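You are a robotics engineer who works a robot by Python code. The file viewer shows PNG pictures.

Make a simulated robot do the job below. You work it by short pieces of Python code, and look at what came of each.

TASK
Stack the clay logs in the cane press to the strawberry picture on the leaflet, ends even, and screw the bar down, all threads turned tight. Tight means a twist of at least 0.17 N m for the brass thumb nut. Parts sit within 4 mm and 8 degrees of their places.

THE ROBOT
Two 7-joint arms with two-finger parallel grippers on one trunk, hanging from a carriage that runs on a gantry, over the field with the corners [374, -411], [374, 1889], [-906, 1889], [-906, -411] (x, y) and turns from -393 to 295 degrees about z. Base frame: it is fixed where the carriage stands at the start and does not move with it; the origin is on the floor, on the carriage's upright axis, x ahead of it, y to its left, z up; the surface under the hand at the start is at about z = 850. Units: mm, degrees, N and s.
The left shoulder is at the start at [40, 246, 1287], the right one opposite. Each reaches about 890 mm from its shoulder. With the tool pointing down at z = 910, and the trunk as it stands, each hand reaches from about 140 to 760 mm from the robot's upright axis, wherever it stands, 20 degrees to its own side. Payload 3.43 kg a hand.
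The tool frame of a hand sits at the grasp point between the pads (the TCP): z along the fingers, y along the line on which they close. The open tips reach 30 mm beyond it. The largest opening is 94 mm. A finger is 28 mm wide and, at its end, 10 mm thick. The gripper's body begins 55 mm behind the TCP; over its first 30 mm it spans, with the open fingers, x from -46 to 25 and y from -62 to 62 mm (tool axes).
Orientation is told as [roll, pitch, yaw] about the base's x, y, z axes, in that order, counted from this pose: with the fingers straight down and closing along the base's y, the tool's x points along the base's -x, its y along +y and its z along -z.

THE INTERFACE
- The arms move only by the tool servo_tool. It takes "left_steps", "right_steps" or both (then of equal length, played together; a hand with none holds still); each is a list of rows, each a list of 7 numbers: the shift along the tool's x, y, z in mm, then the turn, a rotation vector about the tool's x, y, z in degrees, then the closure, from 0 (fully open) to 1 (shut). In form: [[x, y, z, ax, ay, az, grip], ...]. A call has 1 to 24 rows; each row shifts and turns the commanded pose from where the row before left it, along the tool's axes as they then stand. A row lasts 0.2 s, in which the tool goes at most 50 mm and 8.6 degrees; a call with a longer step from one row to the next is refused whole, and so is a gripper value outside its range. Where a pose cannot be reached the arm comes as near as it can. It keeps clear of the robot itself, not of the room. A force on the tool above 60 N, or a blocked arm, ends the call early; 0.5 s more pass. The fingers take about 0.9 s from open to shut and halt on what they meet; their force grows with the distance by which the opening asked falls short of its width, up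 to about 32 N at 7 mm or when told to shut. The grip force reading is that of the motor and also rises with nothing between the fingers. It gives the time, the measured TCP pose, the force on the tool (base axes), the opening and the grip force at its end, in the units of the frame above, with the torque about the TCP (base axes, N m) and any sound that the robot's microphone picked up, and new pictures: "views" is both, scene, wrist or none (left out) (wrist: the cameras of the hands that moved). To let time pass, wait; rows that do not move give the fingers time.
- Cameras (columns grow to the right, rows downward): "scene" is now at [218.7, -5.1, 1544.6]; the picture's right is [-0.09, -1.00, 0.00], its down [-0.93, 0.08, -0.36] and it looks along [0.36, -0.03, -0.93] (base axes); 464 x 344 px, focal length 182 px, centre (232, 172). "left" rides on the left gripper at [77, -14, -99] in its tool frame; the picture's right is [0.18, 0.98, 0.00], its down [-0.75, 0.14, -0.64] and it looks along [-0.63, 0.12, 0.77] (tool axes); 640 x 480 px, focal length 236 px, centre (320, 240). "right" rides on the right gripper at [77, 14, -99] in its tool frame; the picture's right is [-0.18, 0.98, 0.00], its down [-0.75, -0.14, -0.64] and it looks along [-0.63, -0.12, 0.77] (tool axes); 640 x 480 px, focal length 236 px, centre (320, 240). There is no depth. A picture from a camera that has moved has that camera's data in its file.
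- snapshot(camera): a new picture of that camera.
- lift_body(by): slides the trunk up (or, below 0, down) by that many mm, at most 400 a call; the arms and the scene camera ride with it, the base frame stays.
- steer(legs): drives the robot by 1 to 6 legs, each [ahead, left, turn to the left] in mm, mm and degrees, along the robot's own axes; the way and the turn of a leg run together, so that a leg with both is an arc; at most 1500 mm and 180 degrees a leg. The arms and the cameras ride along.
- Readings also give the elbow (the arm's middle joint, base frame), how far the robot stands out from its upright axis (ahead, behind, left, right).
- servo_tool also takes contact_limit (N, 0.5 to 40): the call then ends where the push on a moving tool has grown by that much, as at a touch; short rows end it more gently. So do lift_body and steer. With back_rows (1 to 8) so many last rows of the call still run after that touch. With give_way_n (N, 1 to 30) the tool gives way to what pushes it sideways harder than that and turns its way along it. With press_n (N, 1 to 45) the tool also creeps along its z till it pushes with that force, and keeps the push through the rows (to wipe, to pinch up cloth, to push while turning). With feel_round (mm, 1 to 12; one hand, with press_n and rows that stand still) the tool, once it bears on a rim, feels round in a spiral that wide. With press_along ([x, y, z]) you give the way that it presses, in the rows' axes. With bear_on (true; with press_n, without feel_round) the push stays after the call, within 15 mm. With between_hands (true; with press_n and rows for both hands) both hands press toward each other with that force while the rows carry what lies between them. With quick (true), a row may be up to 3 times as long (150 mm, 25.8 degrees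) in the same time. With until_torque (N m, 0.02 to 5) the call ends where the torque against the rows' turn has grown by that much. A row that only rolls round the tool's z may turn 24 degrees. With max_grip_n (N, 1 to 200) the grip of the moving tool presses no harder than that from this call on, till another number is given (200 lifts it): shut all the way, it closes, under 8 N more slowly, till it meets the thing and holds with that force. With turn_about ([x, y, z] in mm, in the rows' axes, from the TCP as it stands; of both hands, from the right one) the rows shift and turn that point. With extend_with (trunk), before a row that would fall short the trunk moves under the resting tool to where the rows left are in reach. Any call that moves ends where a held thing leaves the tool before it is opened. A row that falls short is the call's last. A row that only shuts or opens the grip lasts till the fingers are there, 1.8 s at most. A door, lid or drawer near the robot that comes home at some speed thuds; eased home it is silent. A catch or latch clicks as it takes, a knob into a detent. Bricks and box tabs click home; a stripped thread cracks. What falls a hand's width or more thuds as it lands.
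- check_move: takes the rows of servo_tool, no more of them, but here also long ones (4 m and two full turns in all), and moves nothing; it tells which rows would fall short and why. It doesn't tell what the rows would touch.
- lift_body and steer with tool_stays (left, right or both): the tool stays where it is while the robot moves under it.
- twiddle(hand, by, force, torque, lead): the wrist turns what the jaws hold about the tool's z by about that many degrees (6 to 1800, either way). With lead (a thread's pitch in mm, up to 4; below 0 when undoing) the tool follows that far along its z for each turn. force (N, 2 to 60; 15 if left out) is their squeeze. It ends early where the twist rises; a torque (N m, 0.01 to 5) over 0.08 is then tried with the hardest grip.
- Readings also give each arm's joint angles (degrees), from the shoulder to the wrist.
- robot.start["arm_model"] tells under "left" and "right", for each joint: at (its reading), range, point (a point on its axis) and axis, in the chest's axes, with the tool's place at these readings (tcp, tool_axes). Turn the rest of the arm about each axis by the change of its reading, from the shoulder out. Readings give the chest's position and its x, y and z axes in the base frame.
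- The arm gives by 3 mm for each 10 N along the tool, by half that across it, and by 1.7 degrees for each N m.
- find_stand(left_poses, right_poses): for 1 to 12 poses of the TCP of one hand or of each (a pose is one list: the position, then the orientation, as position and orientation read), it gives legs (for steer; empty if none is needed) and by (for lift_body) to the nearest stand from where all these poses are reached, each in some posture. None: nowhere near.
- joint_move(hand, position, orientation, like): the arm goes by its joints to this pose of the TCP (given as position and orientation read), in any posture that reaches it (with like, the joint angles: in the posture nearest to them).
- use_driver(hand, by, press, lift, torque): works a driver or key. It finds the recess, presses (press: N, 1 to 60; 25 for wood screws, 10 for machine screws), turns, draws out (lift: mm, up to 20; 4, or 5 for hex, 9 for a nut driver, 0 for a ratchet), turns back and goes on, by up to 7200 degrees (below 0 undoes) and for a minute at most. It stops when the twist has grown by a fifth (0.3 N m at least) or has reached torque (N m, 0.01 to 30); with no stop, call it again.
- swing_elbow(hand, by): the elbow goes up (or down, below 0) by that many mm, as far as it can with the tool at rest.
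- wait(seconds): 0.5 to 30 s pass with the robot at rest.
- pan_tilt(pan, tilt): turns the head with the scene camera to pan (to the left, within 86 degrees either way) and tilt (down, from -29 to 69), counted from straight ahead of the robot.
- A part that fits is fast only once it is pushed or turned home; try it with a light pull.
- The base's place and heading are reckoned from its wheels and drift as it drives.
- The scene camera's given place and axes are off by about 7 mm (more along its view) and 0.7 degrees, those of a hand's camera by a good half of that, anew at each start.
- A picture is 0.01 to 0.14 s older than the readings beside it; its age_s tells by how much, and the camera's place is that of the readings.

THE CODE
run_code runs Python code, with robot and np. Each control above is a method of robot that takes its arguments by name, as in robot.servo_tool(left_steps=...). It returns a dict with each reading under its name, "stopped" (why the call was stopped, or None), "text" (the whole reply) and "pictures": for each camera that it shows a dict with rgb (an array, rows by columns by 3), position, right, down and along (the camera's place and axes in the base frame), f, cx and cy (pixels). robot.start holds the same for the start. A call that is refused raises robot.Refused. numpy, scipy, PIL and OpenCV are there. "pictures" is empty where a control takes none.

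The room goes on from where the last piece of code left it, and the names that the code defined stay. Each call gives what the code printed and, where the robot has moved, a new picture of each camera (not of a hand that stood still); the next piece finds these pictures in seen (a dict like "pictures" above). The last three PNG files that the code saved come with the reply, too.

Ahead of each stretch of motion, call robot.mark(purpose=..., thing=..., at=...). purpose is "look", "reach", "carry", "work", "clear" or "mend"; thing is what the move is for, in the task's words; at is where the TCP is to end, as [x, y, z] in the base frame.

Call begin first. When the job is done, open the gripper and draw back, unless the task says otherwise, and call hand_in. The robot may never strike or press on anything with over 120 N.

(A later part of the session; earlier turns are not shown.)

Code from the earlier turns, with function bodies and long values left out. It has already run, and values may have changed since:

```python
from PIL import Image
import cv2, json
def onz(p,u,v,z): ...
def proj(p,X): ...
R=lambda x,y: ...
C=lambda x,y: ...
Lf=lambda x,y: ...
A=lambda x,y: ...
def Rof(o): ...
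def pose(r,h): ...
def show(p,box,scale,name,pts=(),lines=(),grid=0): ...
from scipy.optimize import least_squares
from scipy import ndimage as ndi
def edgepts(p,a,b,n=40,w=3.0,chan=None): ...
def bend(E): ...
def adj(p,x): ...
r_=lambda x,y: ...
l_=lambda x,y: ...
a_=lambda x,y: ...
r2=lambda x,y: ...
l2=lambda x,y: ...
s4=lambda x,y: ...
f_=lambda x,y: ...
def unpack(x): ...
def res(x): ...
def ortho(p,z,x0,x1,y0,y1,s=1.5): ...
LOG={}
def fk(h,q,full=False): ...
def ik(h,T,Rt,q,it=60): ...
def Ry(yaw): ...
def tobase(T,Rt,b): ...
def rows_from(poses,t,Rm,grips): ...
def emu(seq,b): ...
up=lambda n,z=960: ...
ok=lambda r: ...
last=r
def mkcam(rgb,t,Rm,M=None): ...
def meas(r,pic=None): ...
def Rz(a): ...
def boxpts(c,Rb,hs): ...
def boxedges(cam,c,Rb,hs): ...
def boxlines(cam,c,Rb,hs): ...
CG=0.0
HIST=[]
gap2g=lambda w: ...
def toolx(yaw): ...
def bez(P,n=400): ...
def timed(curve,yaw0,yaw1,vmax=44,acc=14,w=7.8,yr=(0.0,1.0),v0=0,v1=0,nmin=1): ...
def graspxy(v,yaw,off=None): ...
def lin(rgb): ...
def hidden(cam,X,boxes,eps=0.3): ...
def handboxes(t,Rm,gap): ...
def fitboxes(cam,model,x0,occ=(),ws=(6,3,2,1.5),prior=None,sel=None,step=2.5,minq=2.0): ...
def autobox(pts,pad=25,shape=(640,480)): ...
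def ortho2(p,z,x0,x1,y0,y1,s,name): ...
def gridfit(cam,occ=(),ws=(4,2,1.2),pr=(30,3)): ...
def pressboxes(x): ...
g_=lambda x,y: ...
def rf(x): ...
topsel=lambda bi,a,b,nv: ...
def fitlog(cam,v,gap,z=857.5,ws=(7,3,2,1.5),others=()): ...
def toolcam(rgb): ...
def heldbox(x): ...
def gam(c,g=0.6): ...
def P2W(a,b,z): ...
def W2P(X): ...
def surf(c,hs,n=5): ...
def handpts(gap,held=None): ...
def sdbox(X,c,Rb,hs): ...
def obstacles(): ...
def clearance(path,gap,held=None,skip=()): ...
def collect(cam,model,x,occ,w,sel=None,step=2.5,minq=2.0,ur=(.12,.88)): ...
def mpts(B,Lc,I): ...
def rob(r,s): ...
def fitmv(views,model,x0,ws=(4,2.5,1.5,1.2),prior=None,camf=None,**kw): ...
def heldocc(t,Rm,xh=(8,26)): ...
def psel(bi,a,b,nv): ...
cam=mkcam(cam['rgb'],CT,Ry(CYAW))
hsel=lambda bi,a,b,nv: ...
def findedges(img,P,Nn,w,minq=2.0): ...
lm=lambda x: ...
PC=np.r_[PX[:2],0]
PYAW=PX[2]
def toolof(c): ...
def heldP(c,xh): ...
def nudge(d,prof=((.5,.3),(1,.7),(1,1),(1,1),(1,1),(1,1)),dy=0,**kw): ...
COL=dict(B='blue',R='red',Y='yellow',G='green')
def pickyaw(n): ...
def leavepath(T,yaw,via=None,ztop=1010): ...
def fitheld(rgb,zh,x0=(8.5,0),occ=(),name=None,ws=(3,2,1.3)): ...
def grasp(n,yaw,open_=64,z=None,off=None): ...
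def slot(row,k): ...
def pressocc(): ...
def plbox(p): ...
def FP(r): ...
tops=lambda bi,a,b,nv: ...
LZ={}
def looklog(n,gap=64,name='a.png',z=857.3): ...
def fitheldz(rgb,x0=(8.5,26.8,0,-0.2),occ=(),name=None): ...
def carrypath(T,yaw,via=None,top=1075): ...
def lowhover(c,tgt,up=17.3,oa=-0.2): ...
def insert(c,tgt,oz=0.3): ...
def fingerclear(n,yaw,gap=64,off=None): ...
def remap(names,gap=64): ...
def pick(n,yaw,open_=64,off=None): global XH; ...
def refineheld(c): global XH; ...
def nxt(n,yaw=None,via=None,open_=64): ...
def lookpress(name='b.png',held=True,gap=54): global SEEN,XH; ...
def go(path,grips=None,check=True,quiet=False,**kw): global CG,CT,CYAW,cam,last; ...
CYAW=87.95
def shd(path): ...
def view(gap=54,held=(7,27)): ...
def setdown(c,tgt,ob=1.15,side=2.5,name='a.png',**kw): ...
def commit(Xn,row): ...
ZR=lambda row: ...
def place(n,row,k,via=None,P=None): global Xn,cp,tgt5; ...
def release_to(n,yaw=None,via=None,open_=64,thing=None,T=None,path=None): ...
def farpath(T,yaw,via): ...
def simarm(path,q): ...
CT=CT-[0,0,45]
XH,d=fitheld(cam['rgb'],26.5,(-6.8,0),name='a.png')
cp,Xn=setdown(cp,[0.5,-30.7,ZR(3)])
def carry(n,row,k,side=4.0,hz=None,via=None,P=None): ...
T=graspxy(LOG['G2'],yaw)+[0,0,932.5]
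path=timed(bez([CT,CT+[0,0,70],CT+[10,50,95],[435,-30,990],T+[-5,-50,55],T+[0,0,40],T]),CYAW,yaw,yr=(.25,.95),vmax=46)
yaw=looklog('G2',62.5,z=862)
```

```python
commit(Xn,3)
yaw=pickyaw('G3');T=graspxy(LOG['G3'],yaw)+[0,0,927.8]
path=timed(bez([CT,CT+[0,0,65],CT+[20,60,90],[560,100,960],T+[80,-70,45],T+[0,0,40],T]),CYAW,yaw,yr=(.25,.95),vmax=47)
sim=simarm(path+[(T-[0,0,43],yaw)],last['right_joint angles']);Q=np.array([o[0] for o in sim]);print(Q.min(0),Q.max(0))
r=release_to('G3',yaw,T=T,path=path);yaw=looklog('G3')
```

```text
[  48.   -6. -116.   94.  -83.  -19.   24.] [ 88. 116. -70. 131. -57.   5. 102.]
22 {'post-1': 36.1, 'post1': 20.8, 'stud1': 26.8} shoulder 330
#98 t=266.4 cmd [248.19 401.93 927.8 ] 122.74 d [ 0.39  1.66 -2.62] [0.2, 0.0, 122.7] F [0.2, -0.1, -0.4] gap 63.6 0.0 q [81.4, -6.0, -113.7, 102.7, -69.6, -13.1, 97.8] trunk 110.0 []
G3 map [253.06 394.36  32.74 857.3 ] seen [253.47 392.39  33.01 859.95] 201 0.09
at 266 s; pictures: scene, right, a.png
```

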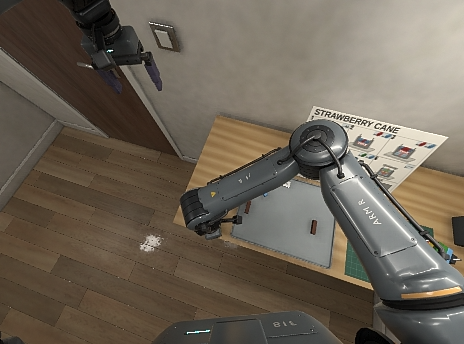

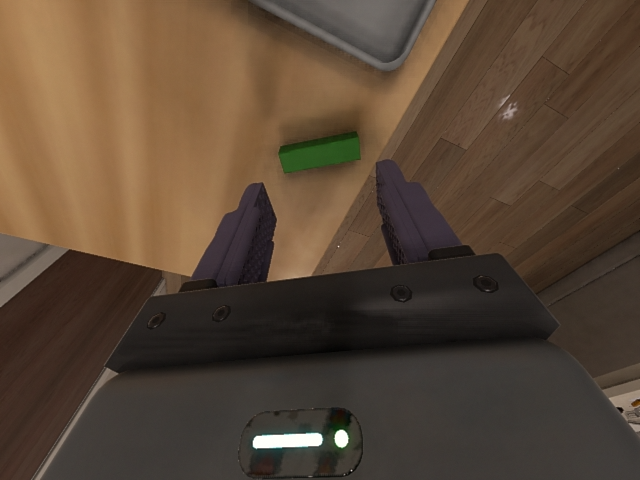

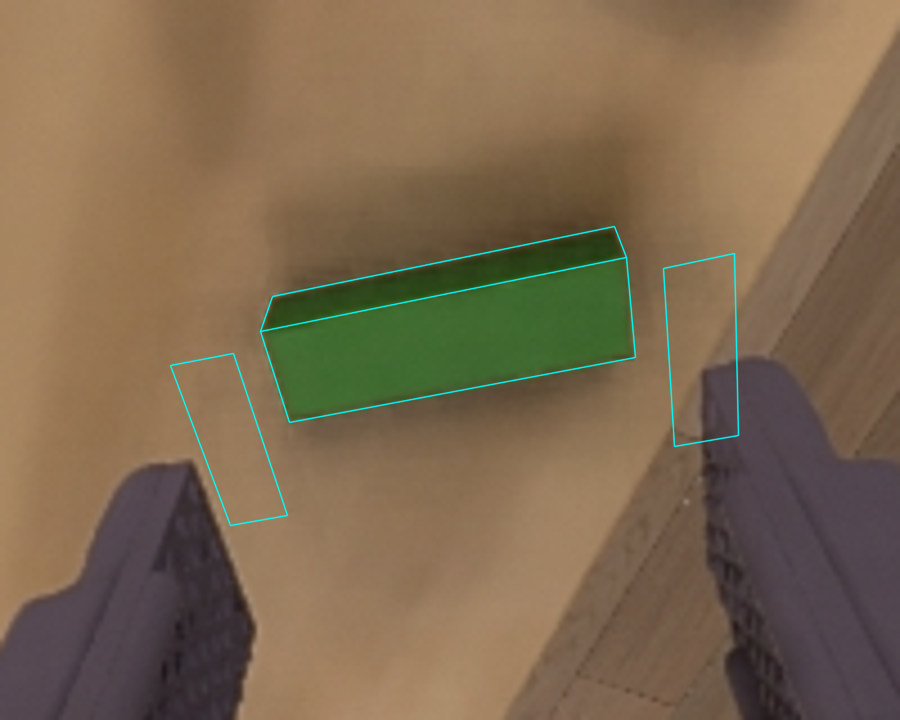

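```python
LZ['G3']=858.6
pick('G3',yaw,off=9.5)
r=carry('G',3,3,P=[CT,CT+[0,0,55],CT+[50,-45,85],np.array([560,100,945.]),np.array([440,-150,1010.])]);cp=lookpress()
assert SEEN is not None and abs(SEEN[1]+.8)<.8 and XH[0]>7.4
cp,Xn=setdown(cp,[0.4,13.7,ZR(3)],ob=1.4,side=3)
```

```text
#99 t=269.0 cmd [248.3  400.35 885.8 ] 123.01 d [-0.47  0.14 -2.78] [0.2, 0.3, 123.0] F [0.0, 0.3, -0.6] gap 53.3 8.5 q [77.9, -7.0, -118.4, 98.1, -65.0, -15.4, 93.9] trunk 110.0 []
in hand [ 8.9 26.5  0. ] 0.25
22 1040 {'post1': 18.2, 'stud1': 12.3, 'stack': 28.6} shoulder 336
#100 t=273.9 cmd [ 410.12 -336.25  980.75] 68.86 d [-0.33  0.28 -0.66] [0.1, 0.0, 69.0] F [-0.2, 0.0, -0.7] gap 53.3 9.0 q [77.6, 115.6, -106.1, 97.5, -62.2, 1.9, 24.8] trunk 110.0 []
grid [-0.03 -0.63 -0.93 -0.02  0.2  -0.14] 646 0.05
scale fit [ 8.33 27.49 -0.11  0.04] -> held [ 8.74 26.62 -0.27]
in press (array([ -0.38,  17.41, 953.23]), 0.5121347836520868, -0.05718850323240385)
last placed: was [  0.66  -0.64 925.75  -0.04] seen [ 0.72 -0.48 -0.17] 131 0.12
#101 t=276.2 cmd [ 408.67 -341.17  952.64] 68.51 d [-0.38  1.37 -0.42] [0.0, -0.1, 68.5] F [0.6, 2.6, 3.0] gap 53.3 9.0 q [79.1, 113.5, -112.1, 94.6, -57.7, 2.0, 24.5] trunk 110.0 []
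grid [ 0.3   0.46 -0.28 -0.14  0.16 -0.05] 523 0.04
Fpress [0.13 3.11 2.84] [0.05, 0.03, 0.0] log at (array([  0.  ,  13.68, 925.89]), -0.09356309491968814, -0.060324763287262946) target [  0.4  13.7 925.9]
at 276 s; pictures: scene, right, b.png, a.png
```

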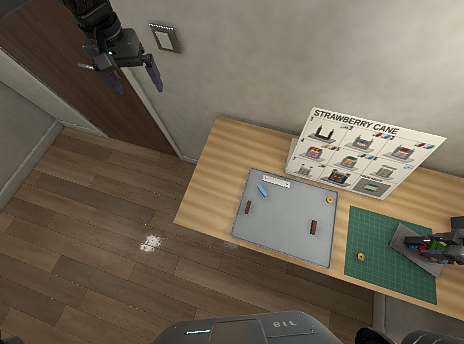

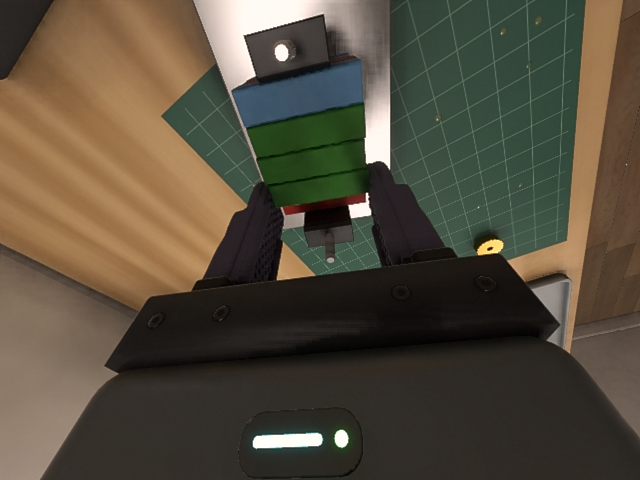

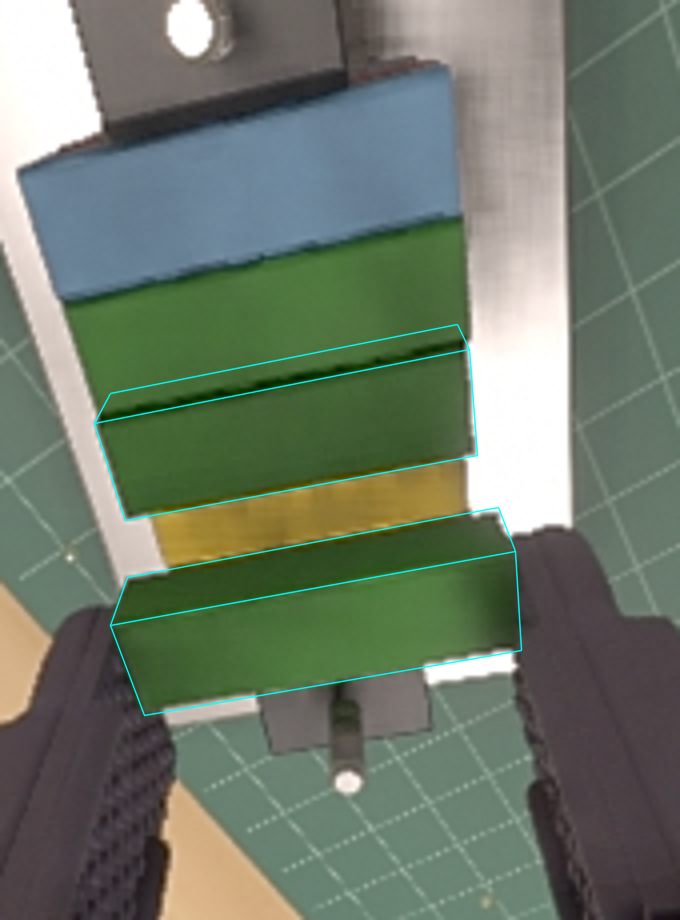

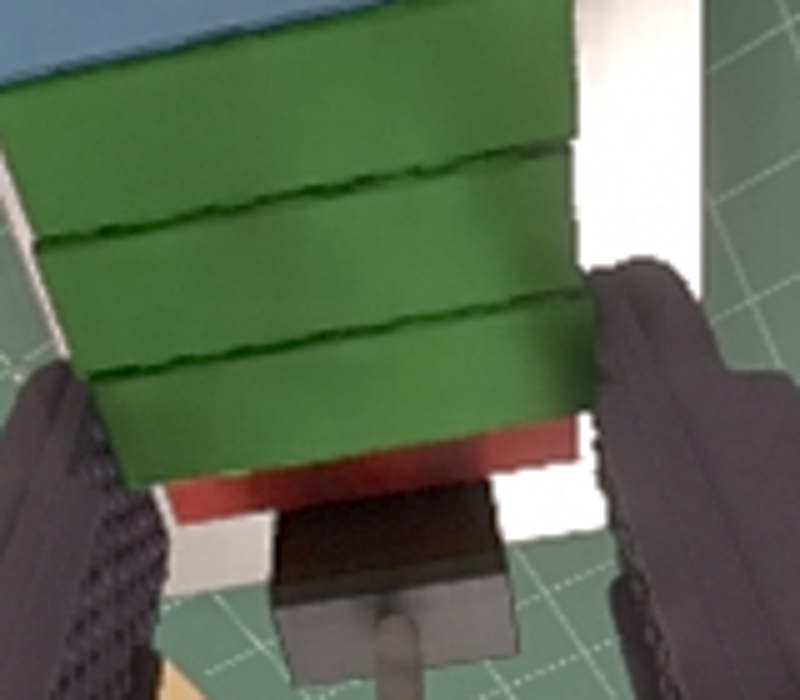

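```python
commit(Xn,3)
yaw=pickyaw('B7');T=graspxy(LOG['B7'],yaw)+[0,0,932.5]
path=timed(bez([CT,CT+[0,0,65],CT+[15,55,90],[445,0,980],T+[-5,-50,50],T+[0,0,40],T]),CYAW,yaw,yr=(.25,.95),vmax=46)
r=release_to('B7',yaw,T=T,path=path);yaw=looklog('B7',z=862);print(fingerclear('B7',yaw))
```

```text
18 {'post1': 16.9, 'stud1': 24.2} shoulder 337
#103 t=281.5 cmd [439.97 265.11 932.5 ] 139.94 d [-1.34  0.26 -2.8 ] [0.0, 0.0, 139.7] F [-0.7, -0.1, -0.5] gap 64.3 0.0 q [81.3, 30.1, -110.2, 105.7, -68.2, -13.8, 46.8] trunk 107.0 []
B7 map [446.86 259.31  49.94 862.  ] seen [446.7  260.3   50.07 863.45] 197 0.11
{}
at 282 s; pictures: scene, right, a.png
```

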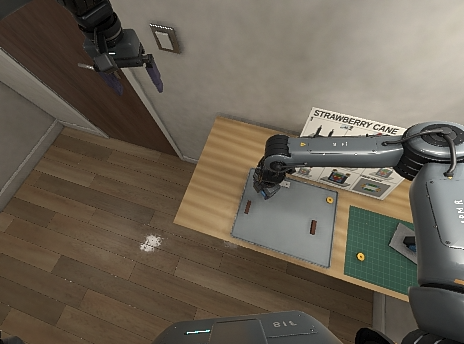

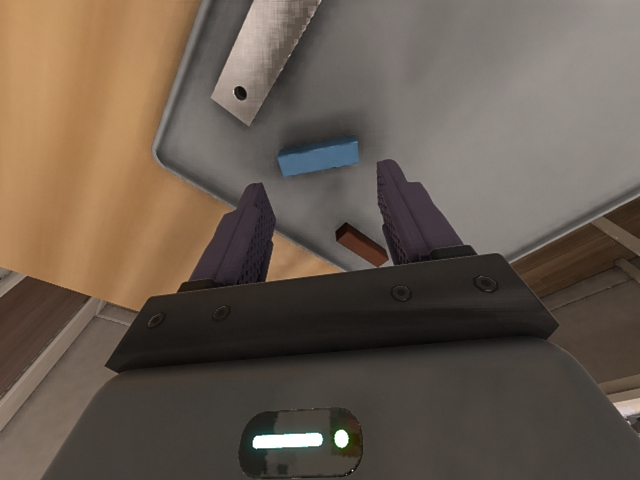

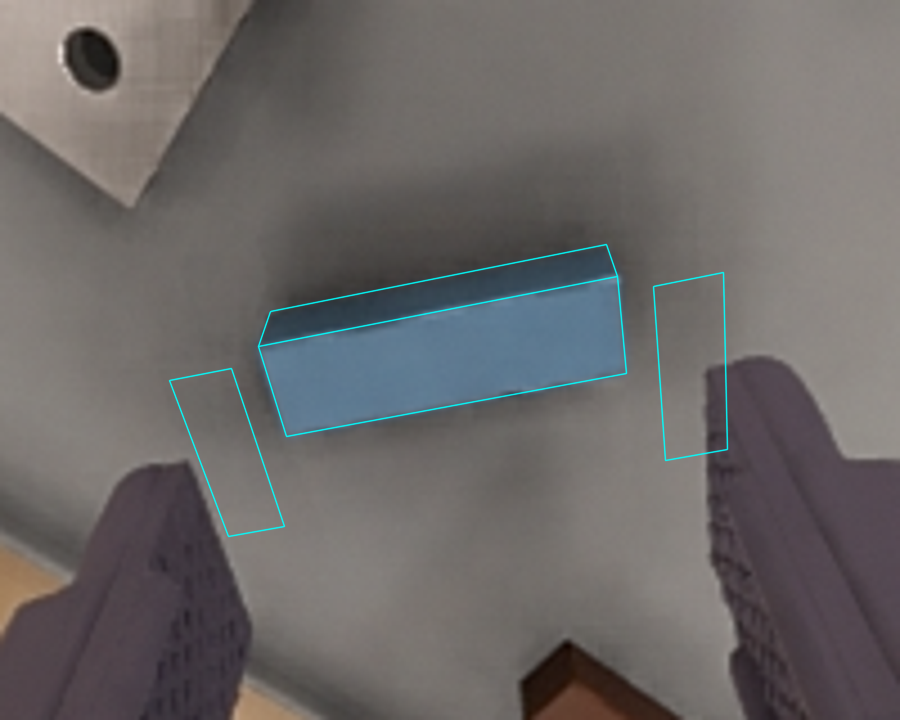

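```python
LZ['B7']=863.0
pick('B7',yaw)
T=P2W(0.3,29.7+XH[0],973.5)
for top in(1040,1050,1060,1075,1085):
    path=timed(bez([CT,CT+[0,0,55],CT+[-5,-50,90],[440,-50,990],np.r_[T[:2],top]+[5,15,0],np.r_[T[:2],top-25],T+[0,0,15],T]),CYAW,PYAW+90,yr=(.1,.75),vmax=46,acc=12)
    cl=clearance(path,54,([XH[0],0,XH[1]],[7.3,27,7.3]))
    if cl['stud1']>5.3:break
print(len(path),top,cl,shd(path));assert min(cl.values())>4
robot.mark(purpose='carry',thing='blue clay log',at=P2W(0,29.7+XH[0],ZR(3)+XH[1]).tolist())
r=go(path);cp=lookpress()
```

```text
#104 t=284.2 cmd [439.8  266.08 890.2 ] 140.07 d [ 0.61  0.16 -2.26] [0.1, 0.0, 140.3] F [0.1, 0.5, 0.2] gap 53.5 8.8 q [76.9, 28.5, -111.9, 100.3, -64.1, -16.2, 42.3] trunk 107.0 []
in hand [ 8.77 26.5   0.  ] 0.31
19 1085 {'post1': 5.4, 'stud1': 4.9, 'stack': 21.3} 332
#105 t=288.5 cmd [ 414.85 -325.39  973.5 ] 68.86 d [ 0.15  1.04 -1.9 ] [0.0, 0.0, 68.7] F [-0.5, 0.2, 0.1] gap 53.5 9.3 q [71.2, 114.0, -103.4, 99.1, -58.6, 2.8, 28.4] trunk 107.0 []
grid [-0.06 -0.03 -2.4   0.02  0.11 -0.05] 649 0.04
scale fit [ 8.36 26.88 -0.13 -0.13] -> held [ 8.6  26.32 -0.29]
in press (array([  0.02,  29.82, 944.77]), 0.40596057431181715, -0.05265273722040523)
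last placed: was [  0.    13.67 925.75  -0.05] seen [-0.13 14.21 -0.01] 132 0.18
at 288 s; pictures: scene, right, b.png
```

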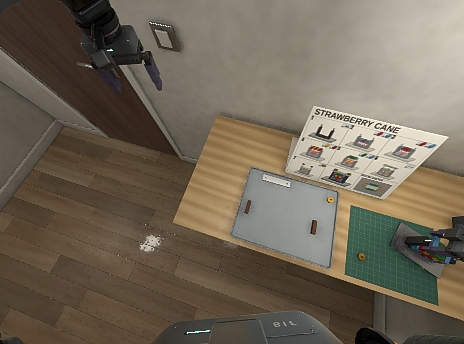

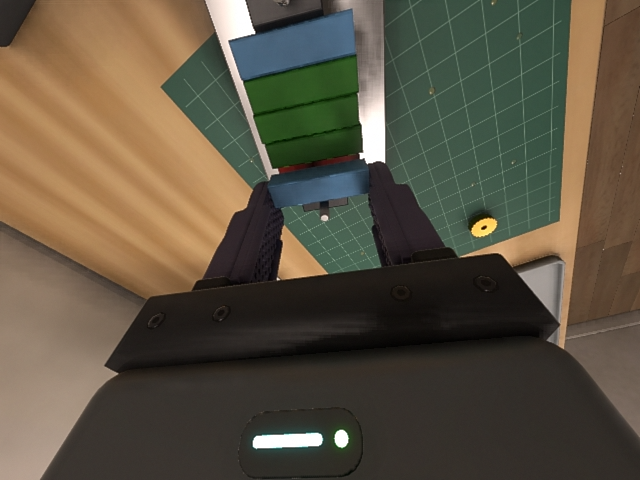

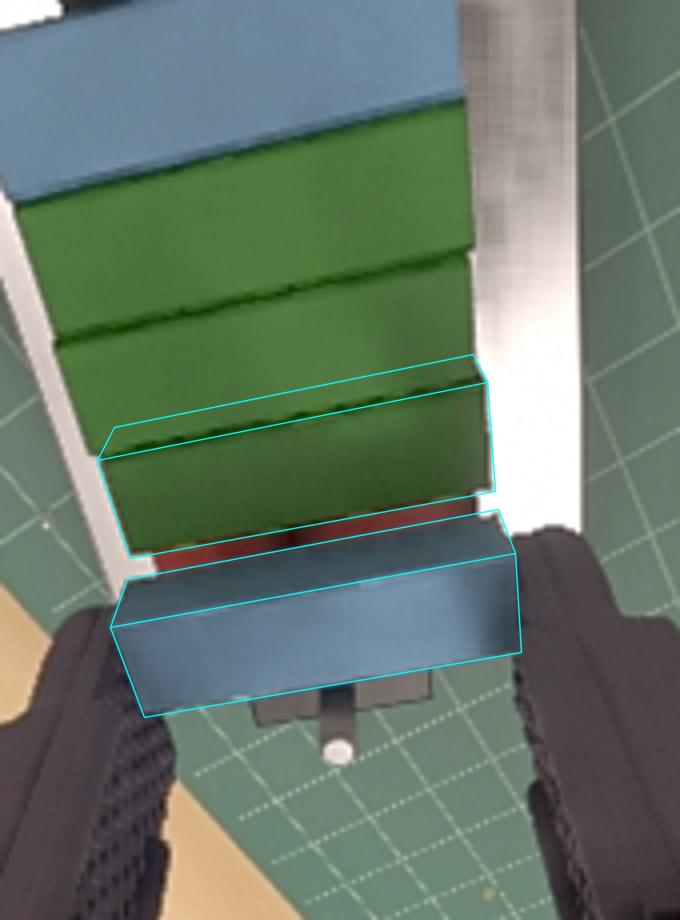

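```python
cp,Xn=insert(cp,[0.3,29.6,ZR(3)],oz=0.9)
```

```text
#106 t=290.8 cmd [ 415.03 -325.7   953.73] 68.45 d [-1.18  1.49 -1.08] [0.0, 0.0, 68.7] F [0.4, -0.3, -0.8] gap 53.5 9.3 q [70.8, 112.2, -106.5, 97.8, -55.0, 2.7, 28.8] trunk 112.0 []
grid [ 0.17  0.5  -1.29  0.01  0.28 -0.29] 591 0.05
Fpress [-0.22  0.07  0.06] log at (array([  0.01,  30.25, 926.11]), 0.2947784755997027, -0.022733733401223026) target [0.3, 29.6, 925.9000000000001]
at 291 s; pictures: scene, right, a.png
```

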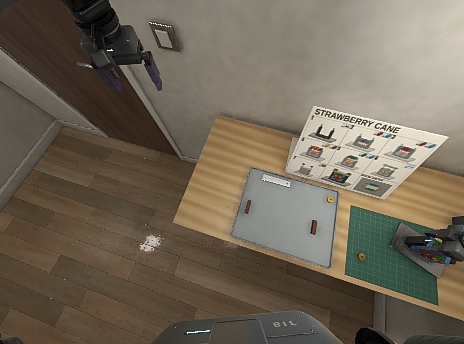

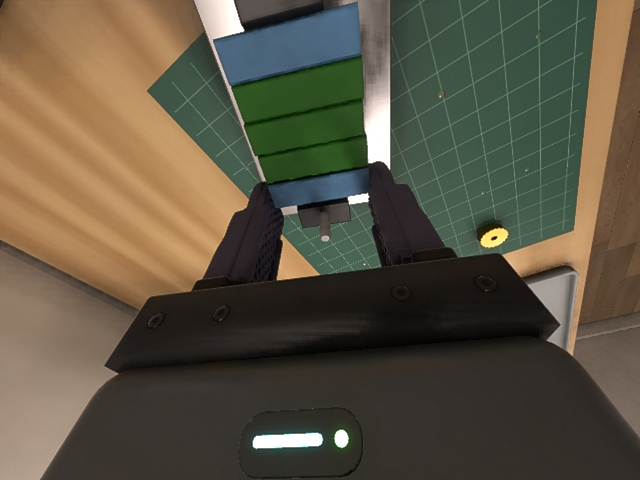

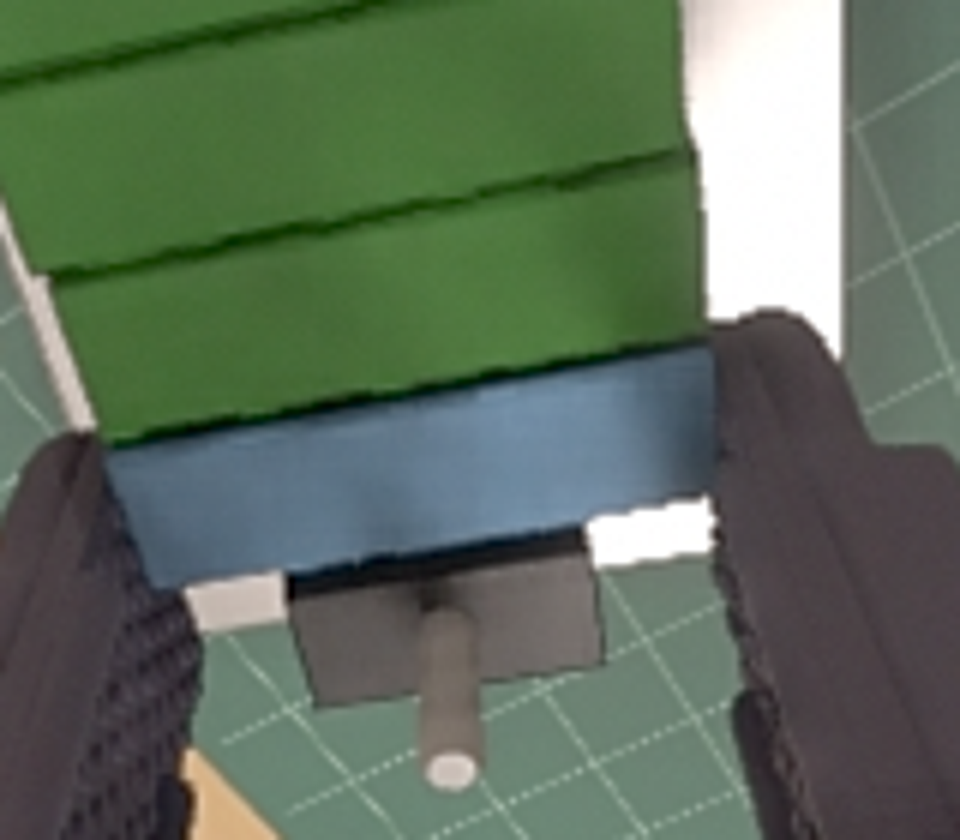

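```python
commit(Xn,3);STACKZ=933.4
def hcam(i,useori=True):
    h=HIST[i]
    if 'grid' in h and h['grid'][2]['n']>100: return h['grid'][1]
    o=h['r']['right_orientation']
    return mkcam(h['pic']['rgb'],0.6*(h['CT']+[0,0,-.6])+0.4*(h['tm']-[.3,.5,-.7]),Rof([o[0]*.7,o[1]*.7,(o[2]+h['yaw'])/2]))
def hocc(i): h=HIST[i];return handboxes(h['CT'],Ry(h['yaw']),h['r']['right_finger_gap'])
ids=[67,68,93,94,103,104,77,44]
bm=lambda x:[(np.r_[x[:2],x[5]-x[6]/2],Rz(x[2]),np.array([x[3],x[4],x[6]])/2)]
BX,D=fitmv([(hcam(i),hocc(i)) for i in ids],bm,[506.5,213,0,29,118,862,8],sel=tops,ws=(8,5,3,2));print(BX,[d['med'] for d in D])
for k,(i,nm,box) in enumerate(((77,'a.png',(20,0,160,90)),(104,'b.png',(170,0,330,140)),(68,'c.png',(110,60,260,240)))):
    show(gam(hcam(i),.7),box,8,nm,lines=D[ids.index(i)]['lines'][:0])
```

```text
[506.14 212.47  -0.12  25.91 120.16 863.9    8.  ] [0.2, 0.29, 0.68, 0.42, 0.37, 0.17, 0.48, 0.15]
at 291 s; pictures: a.png, b.png, c.png
```

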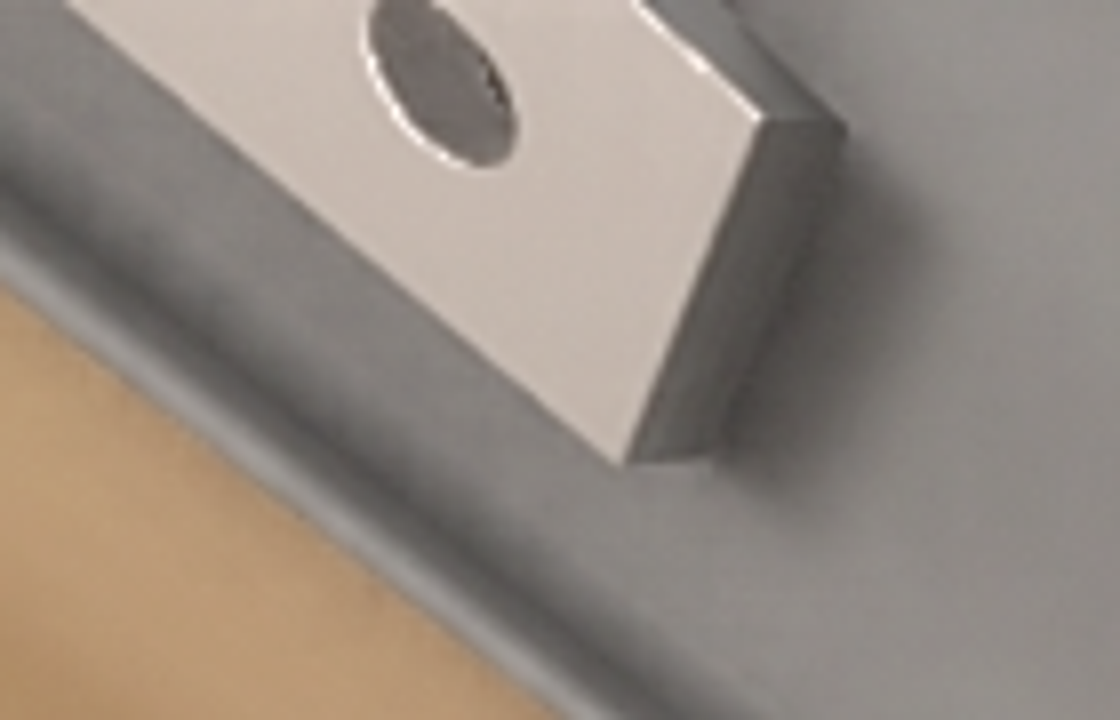

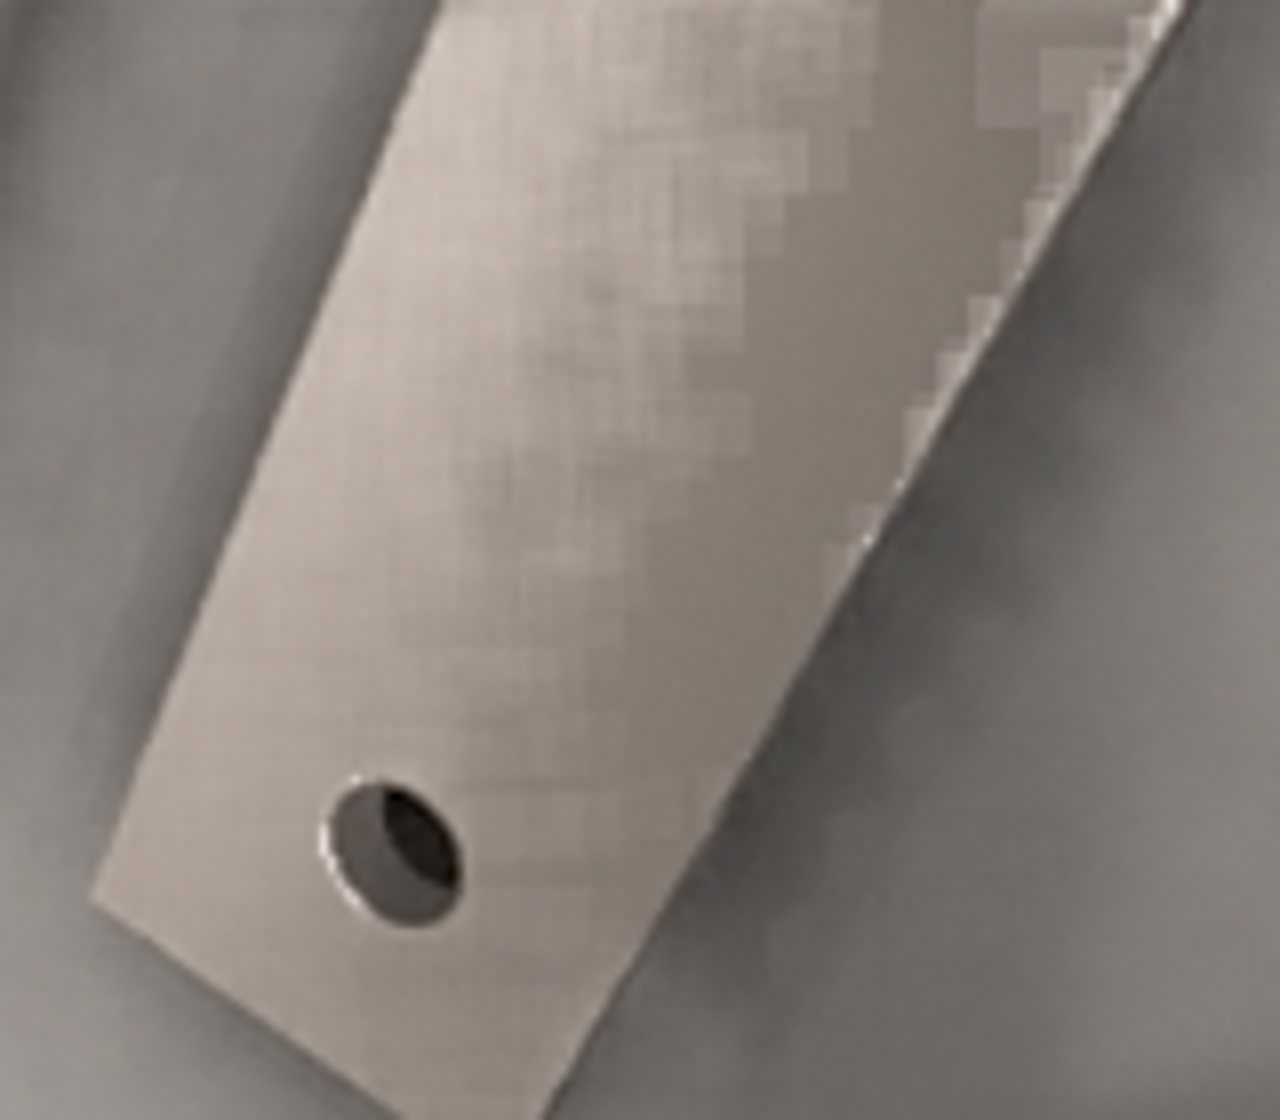

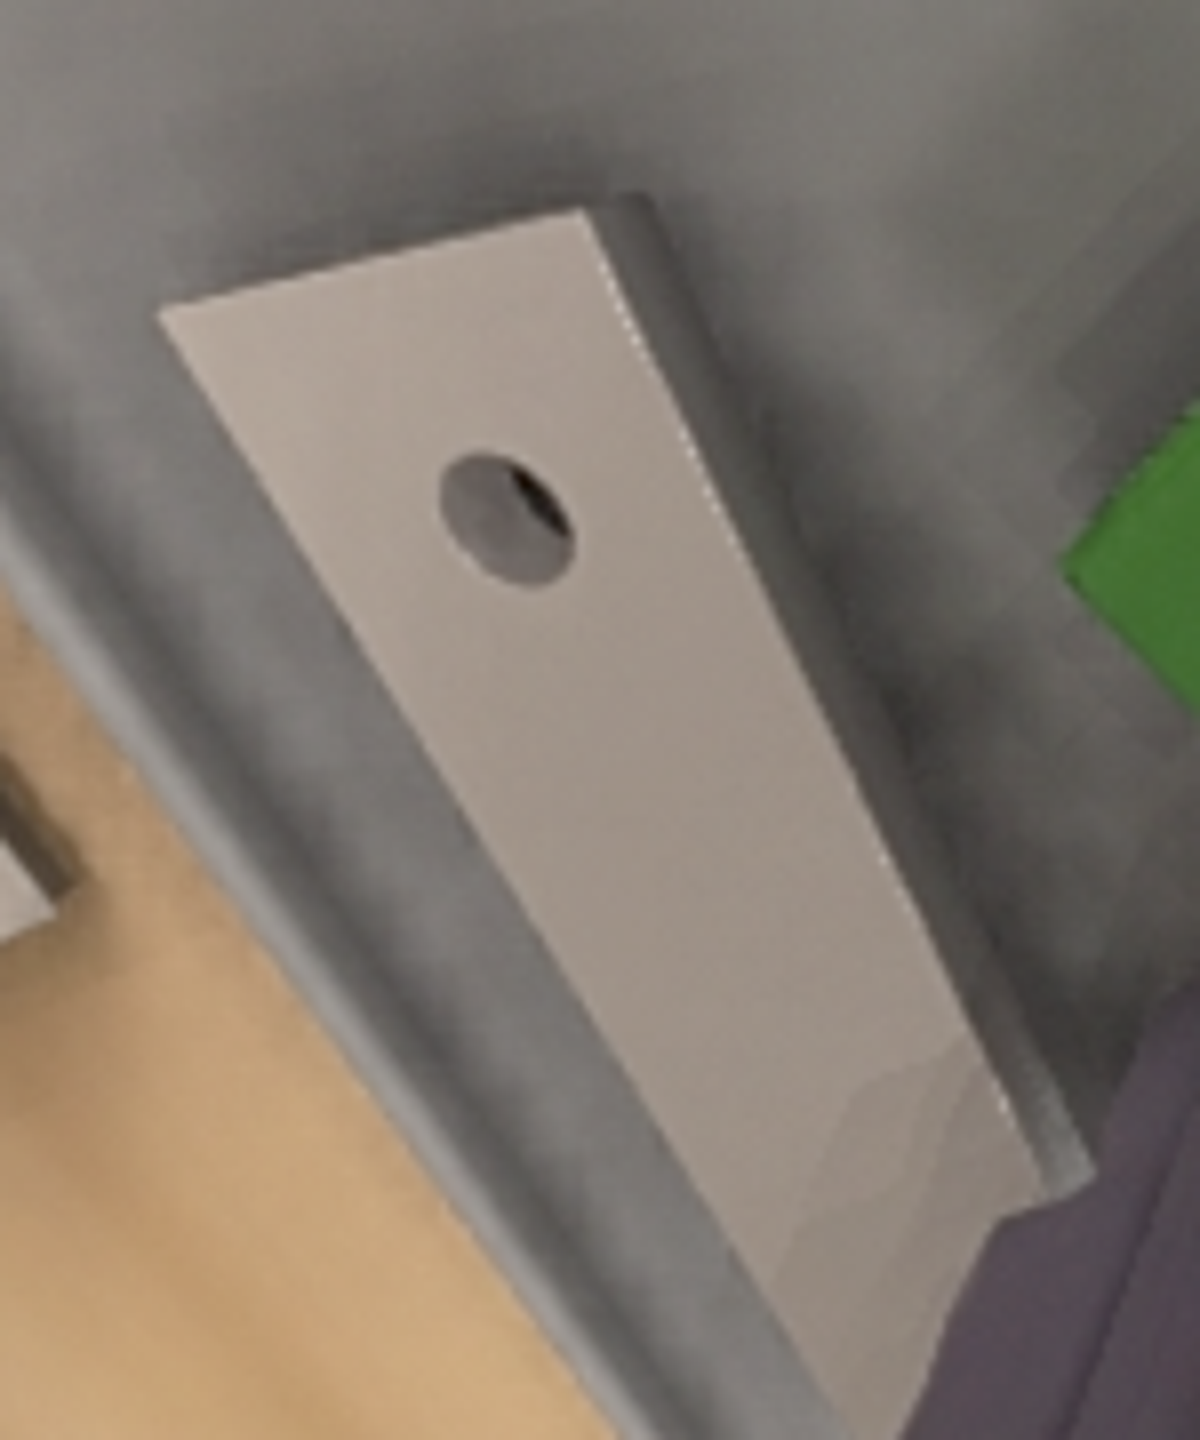

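```python
def fitcirc(views,x0,ws=(3,2,1.5),ang=None,prior=None,n=48,minq=2.0):
    # x: cx,cy,z,r
    x=np.array(x0,float);th=np.linspace(0,2*np.pi,n,endpoint=False)
    cp_=lambda x,t:np.c_[x[0]+x[3]*np.cos(t),x[1]+x[3]*np.sin(t),np.full(len(t),x[2])]
    for w in ws:
        D=[]
        for c,o in views:
            X=cp_(x,th);P=proj(c,X);T_=proj(c,cp_(x,th+.01))-P;T_/=np.linalg.norm(T_,axis=1)[:,None];Nn=np.c_[-T_[:,1],T_[:,0]]
            d,q=findedges(lin(c['rgb']),P,Nn,w,minq);m=(q>0)&~hidden(c,X,o)&(P[:,0]>3)&(P[:,1]>3)&(P[:,0]<637)
            D.append((c,th[m],(P+d[:,None]*Nn)[m],Nn[m]))
        def rs(x):
            r=np.concatenate([rob(((proj(c,cp_(x,t))-Q)*Nn).sum(1),w/3) for c,t,Q,Nn in D])
            return r if prior is None else np.r_[r,prior(x)]
        x=least_squares(rs,x).x
    return x,[round(float(np.median(np.abs(((proj(c,cp_(x,t))-Q)*Nn).sum(1)))),2) for c,t,Q,Nn in D],[Q for c,t,Q,Nn in D]
for i,uv in((104,(170+394/8,853/8)),(68,(110+508/8,60+520/8)),(93,(220+48/4.5,80+209/4.5)),(103,(220+91/4.5,80+59/4.5))):
    c=hcam(i);p0=onz(c,*uv,864);x,m,_=fitcirc([(c,[])],[p0[0],p0[1],864,3.8],prior=lambda x:[(x[2]-864)*50]);print('hole',i,x,m)
c=hcam(77);a=onz(c,20+762/8,120/8,864);print('thickness',[(z,np.linalg.norm(onz(c,20+846/8,125/8,z)[:2]-a[:2]).round(2)) for z in(853,854,855,856,857)])
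# studs: silhouette lines of upright cylinders
gi=[i for i,h in enumerate(HIST) if 'grid' in h and h['grid'][2]['n']>250 and np.linalg.norm(h['CT'][:2]-PC[:2])<60]
def fitstud(s,ids):
    x=np.r_[P2W(0,s*46.5,0)[:2],3.0];zs=np.linspace(938,951,9)
    def sil(c,x):
        d=x[:2]-c['position'][:2];L=np.linalg.norm(d);d=d/L;nn=np.array([-d[1],d[0]]);k=x[2]/L
        return np.array([np.r_[x[:2]+x[2]*(sg*nn*np.sqrt(1-k*k)-d*k),z] for sg in(-1,1) for z in zs])
    for w in(3,2,1.5):
        D=[]
        for i in ids:
            c=hcam(i);h=HIST[i];o=hocc(i)+[(h['CT']+Ry(h['yaw'])@[2,0,27],Ry(h['yaw']),np.array([18,28,9]))]
            if np.linalg.norm(x[:2]-c['position'][:2])<22: continue
            X=sil(c,x);P=proj(c,X);T_=proj(c,X+[0,0,.1])-P;T_/=np.linalg.norm(T_,axis=1)[:,None];Nn=np.c_[-T_[:,1],T_[:,0]]
            d,q=findedges(lin(c['rgb']),P,Nn,w,3);m=(q>0)&~hidden(c,X,o)&(P[:,1]>4)
            if m.sum()>3:D.append((c,m,(P+d[:,None]*Nn)[m],Nn[m]))
        x=least_squares(lambda x:np.concatenate([rob(((proj(c,sil(c,x)[m])-Q)*Nn).sum(1),w/3) for c,m,Q,Nn in D]),x).x
    return x,len(D)
for s in(-1,1):
    x,n=fitstud(s,gi+[0]*(s>0));print('stud',s,W2P(np.r_[x[:2],0]),'r',x[2],n)
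    vs=[(hcam(i),hocc(i)+[(HIST[i]['CT']+Ry(HIST[i]['yaw'])@[2,0,27],Ry(HIST[i]['yaw']),np.array([18,28,9]))]) for i in gi]
    x2,m,_=fitcirc(vs,np.r_[P2W(0,s*46.5,954.5),2.3],ws=(3,2,1.5,1.2),n=24);print('  tip',W2P(x2[:3]),x2[3],np.nanmedian(m))
```

```text
hole 104 [506.31 259.21 864.     3.66] [0.11]
hole 68 [505.76 165.84 864.     3.67] [0.05]
hole 93 [506.52 166.15 864.     3.64] [0.08]
hole 103 [506.05 259.66 864.     3.68] [0.04]
thickness [(853, np.float64(1.59)), (854, np.float64(1.0)), (855, np.float64(0.44)), (856, np.float64(0.31)), (857, np.float64(0.85))]
stud -1 [ -0.03 -46.64   0.  ] r 2.923176446809912 17
  tip [  0.02 -46.67 955.79] 2.0142995049103494 0.23
stud 1 [-0.06 46.28  0.  ] r 2.9005071524194355 24
  tip [  0.02  46.1  955.96] 1.948124414109596 0.08
at 291 s; pictures: none, as the robot has not moved
```

```python
def strip(c,z,x0=490,x1=560,y0=150,y1=280,s=8):
    O=ortho(c,z,x0,x1,y0,y1,s);O=(255*(O/255.)**.8).astype(np.uint8)
    for x in range(x0+10,x1,5):
        cv2.line(O,(0,int((x1-x)*s)),(25,int((x1-x)*s)),(255,255,0),1);cv2.putText(O,str(x),(28,int((x1-x)*s)+4),0,0.45,(255,255,0),1)
    return O
Image.fromarray(np.concatenate([strip(hcam(i),863.5,500,550,110,290) for i in(68,93,104)])).save('a.png')
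for i in(67,68,93,94,103,104,77,44):
    c=hcam(i);xs=np.arange(510,550,.25);pr=0;n=0
    for y in np.arange(150,290,3.):
        X=np.c_[xs,np.full(len(xs),y),np.full(len(xs),863.5)];P=proj(c,X)
        if hidden(c,X,hocc(i)).any() or P.min()<2 or P[:,0].max()>637: continue
        pr=pr+cv2.remap(lin(c['rgb']),(P[:,0]-.5).astype(np.float32)[None],(P[:,1]-.5).astype(np.float32)[None],cv2.INTER_LINEAR)[0];n+=1
    if n==0: continue
    pr/=n;rb=pr[:,0]-pr[:,2];g=np.gradient(ndi.gaussian_filter1d(rb,1.5));m=xs>524
    gl=np.gradient(ndi.gaussian_filter1d(pr[:,2],1.5));outer=xs[m][np.argmax(g[m])];mm=m&(xs<outer-1)
    print(i,c['position'],'outer edge',outer,'inner edge',xs[mm][np.argmax(gl[mm])],n)
```

```text
67 [ 431.17  149.75 1028.51] outer edge 538.5 inner edge 535.5 26
68 [432.36 148.   984.74] outer edge 538.25 inner edge 535.25 23
93 [ 465.53  106.75 1027.97] outer edge 539.5 inner edge 536.25 25
94 [465.06 107.32 985.81] outer edge 539.0 inner edge 535.75 27
103 [ 485.52  210.61 1027.3 ] outer edge 539.0 inner edge 535.5 15
104 [486.55 211.93 985.23] outer edge 539.25 inner edge 535.75 13
77 [ 423.7   345.63 1023.28] outer edge 538.0 inner edge 535.0 13
44 [ 344.36  104.43 1027.55] outer edge 538.75 inner edge 535.5 39
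at 291 s; pictures: a.png
```

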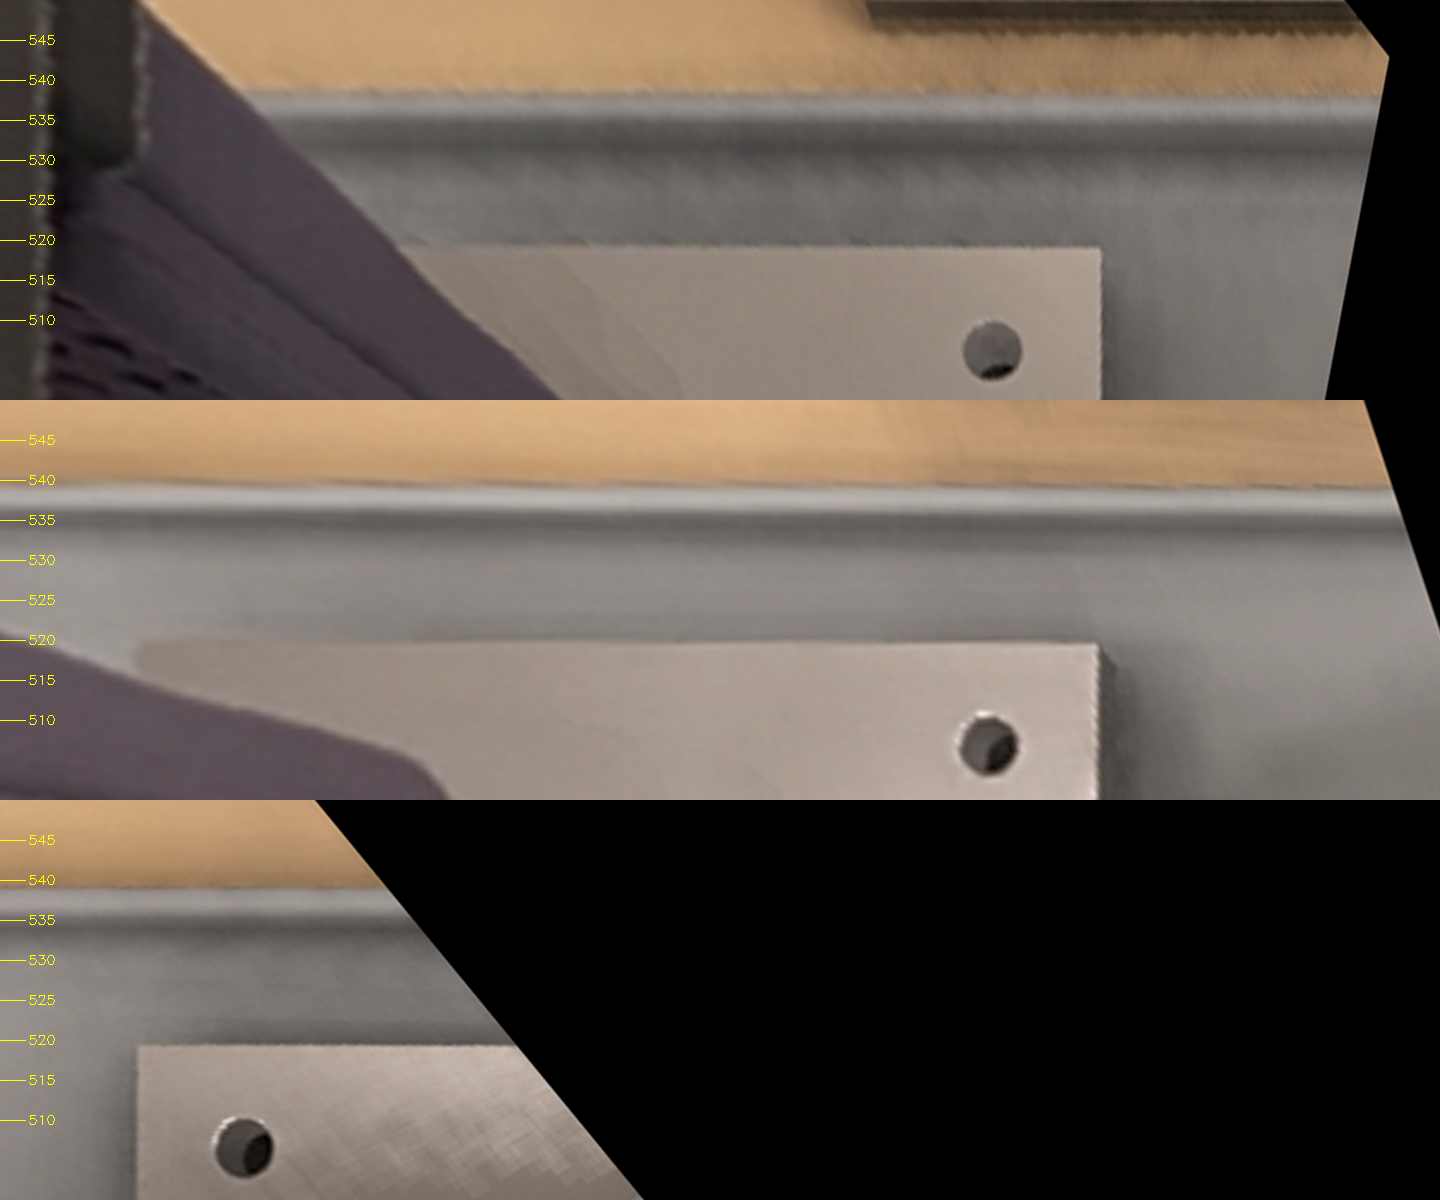

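```python
yaw=89.9;T=np.array([506.1,212.6,925.])
path=timed(bez([CT,CT+[0,0,65],CT+[15,55,90],[470,0,980],T+[-12,-45,50],T+[0,0,40],T]),CYAW,yaw,yr=(.25,.95),vmax=46)
cl=clearance(path,62,skip=('stack',));print(len(path),cl,shd(path));assert min(cl.values())>6
c=robot.check_move(right_steps=rows_from([(p,Ry(y)) for p,y in path],CT,Ry(CYAW),CG));assert ok(c),c['text']
robot.mark(purpose='clear',thing='clay log in the cane press',at=(CT+[0,0,70]).tolist())
go([(CT,CYAW)],gap2g(62),check=False,quiet=True)
robot.mark(purpose='reach',thing='bar',at=[506.1,212.6,887.])
n=len(path);r=go(path,[gap2g(np.interp(i,[5,n-4],[62,32])) for i in range(n)],check=False)
bm2=lambda x:[(np.r_[x[:2],x[3]-4],Rz(x[2]),np.array([13,60,4.]))]
o=handboxes(CT,Ry(CYAW),32)
x,D=fitmv([(cam,o)],bm2,[506.1,212.5,-.1,863.5],sel=tops,ws=(6,4,2,1.5),step=1.5,prior=lambda x:[(x[3]-863.5)*1.0]);print(x,D[0]['med']);BP=x
xh,m,Q=fitcirc([(cam,o)],np.r_[x[:2]+Rz(x[2])[:2,:2]@[0,-46.5],x[3],3.65],prior=lambda v:[(v[2]-x[3])*50]);print(xh,m)
show(gam(cam,.8),(220,50,420,280),4.5,'a.png',lines=D[0]['lines'],pts=Q[0])
```

```text
17 {'post1': 15.3, 'stud1': 25.6, 'leaflet': 33.0} 367
#108 t=295.5 cmd [506.1 212.6 925. ] 89.9 d [-0.85  1.18 -1.68] [0.0, 0.2, 90.0] F [0.1, 0.1, 0.6] gap 32.4 0.0 q [80.3, 39.1, -107.1, 100.2, -68.7, -11.4, 82.3] trunk 112.0 []
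[507.31 213.03  -0.14 863.86] 0.1
[507.02 166.49 863.86   3.76] [0.06]
at 295 s; pictures: scene, right, a.png
```

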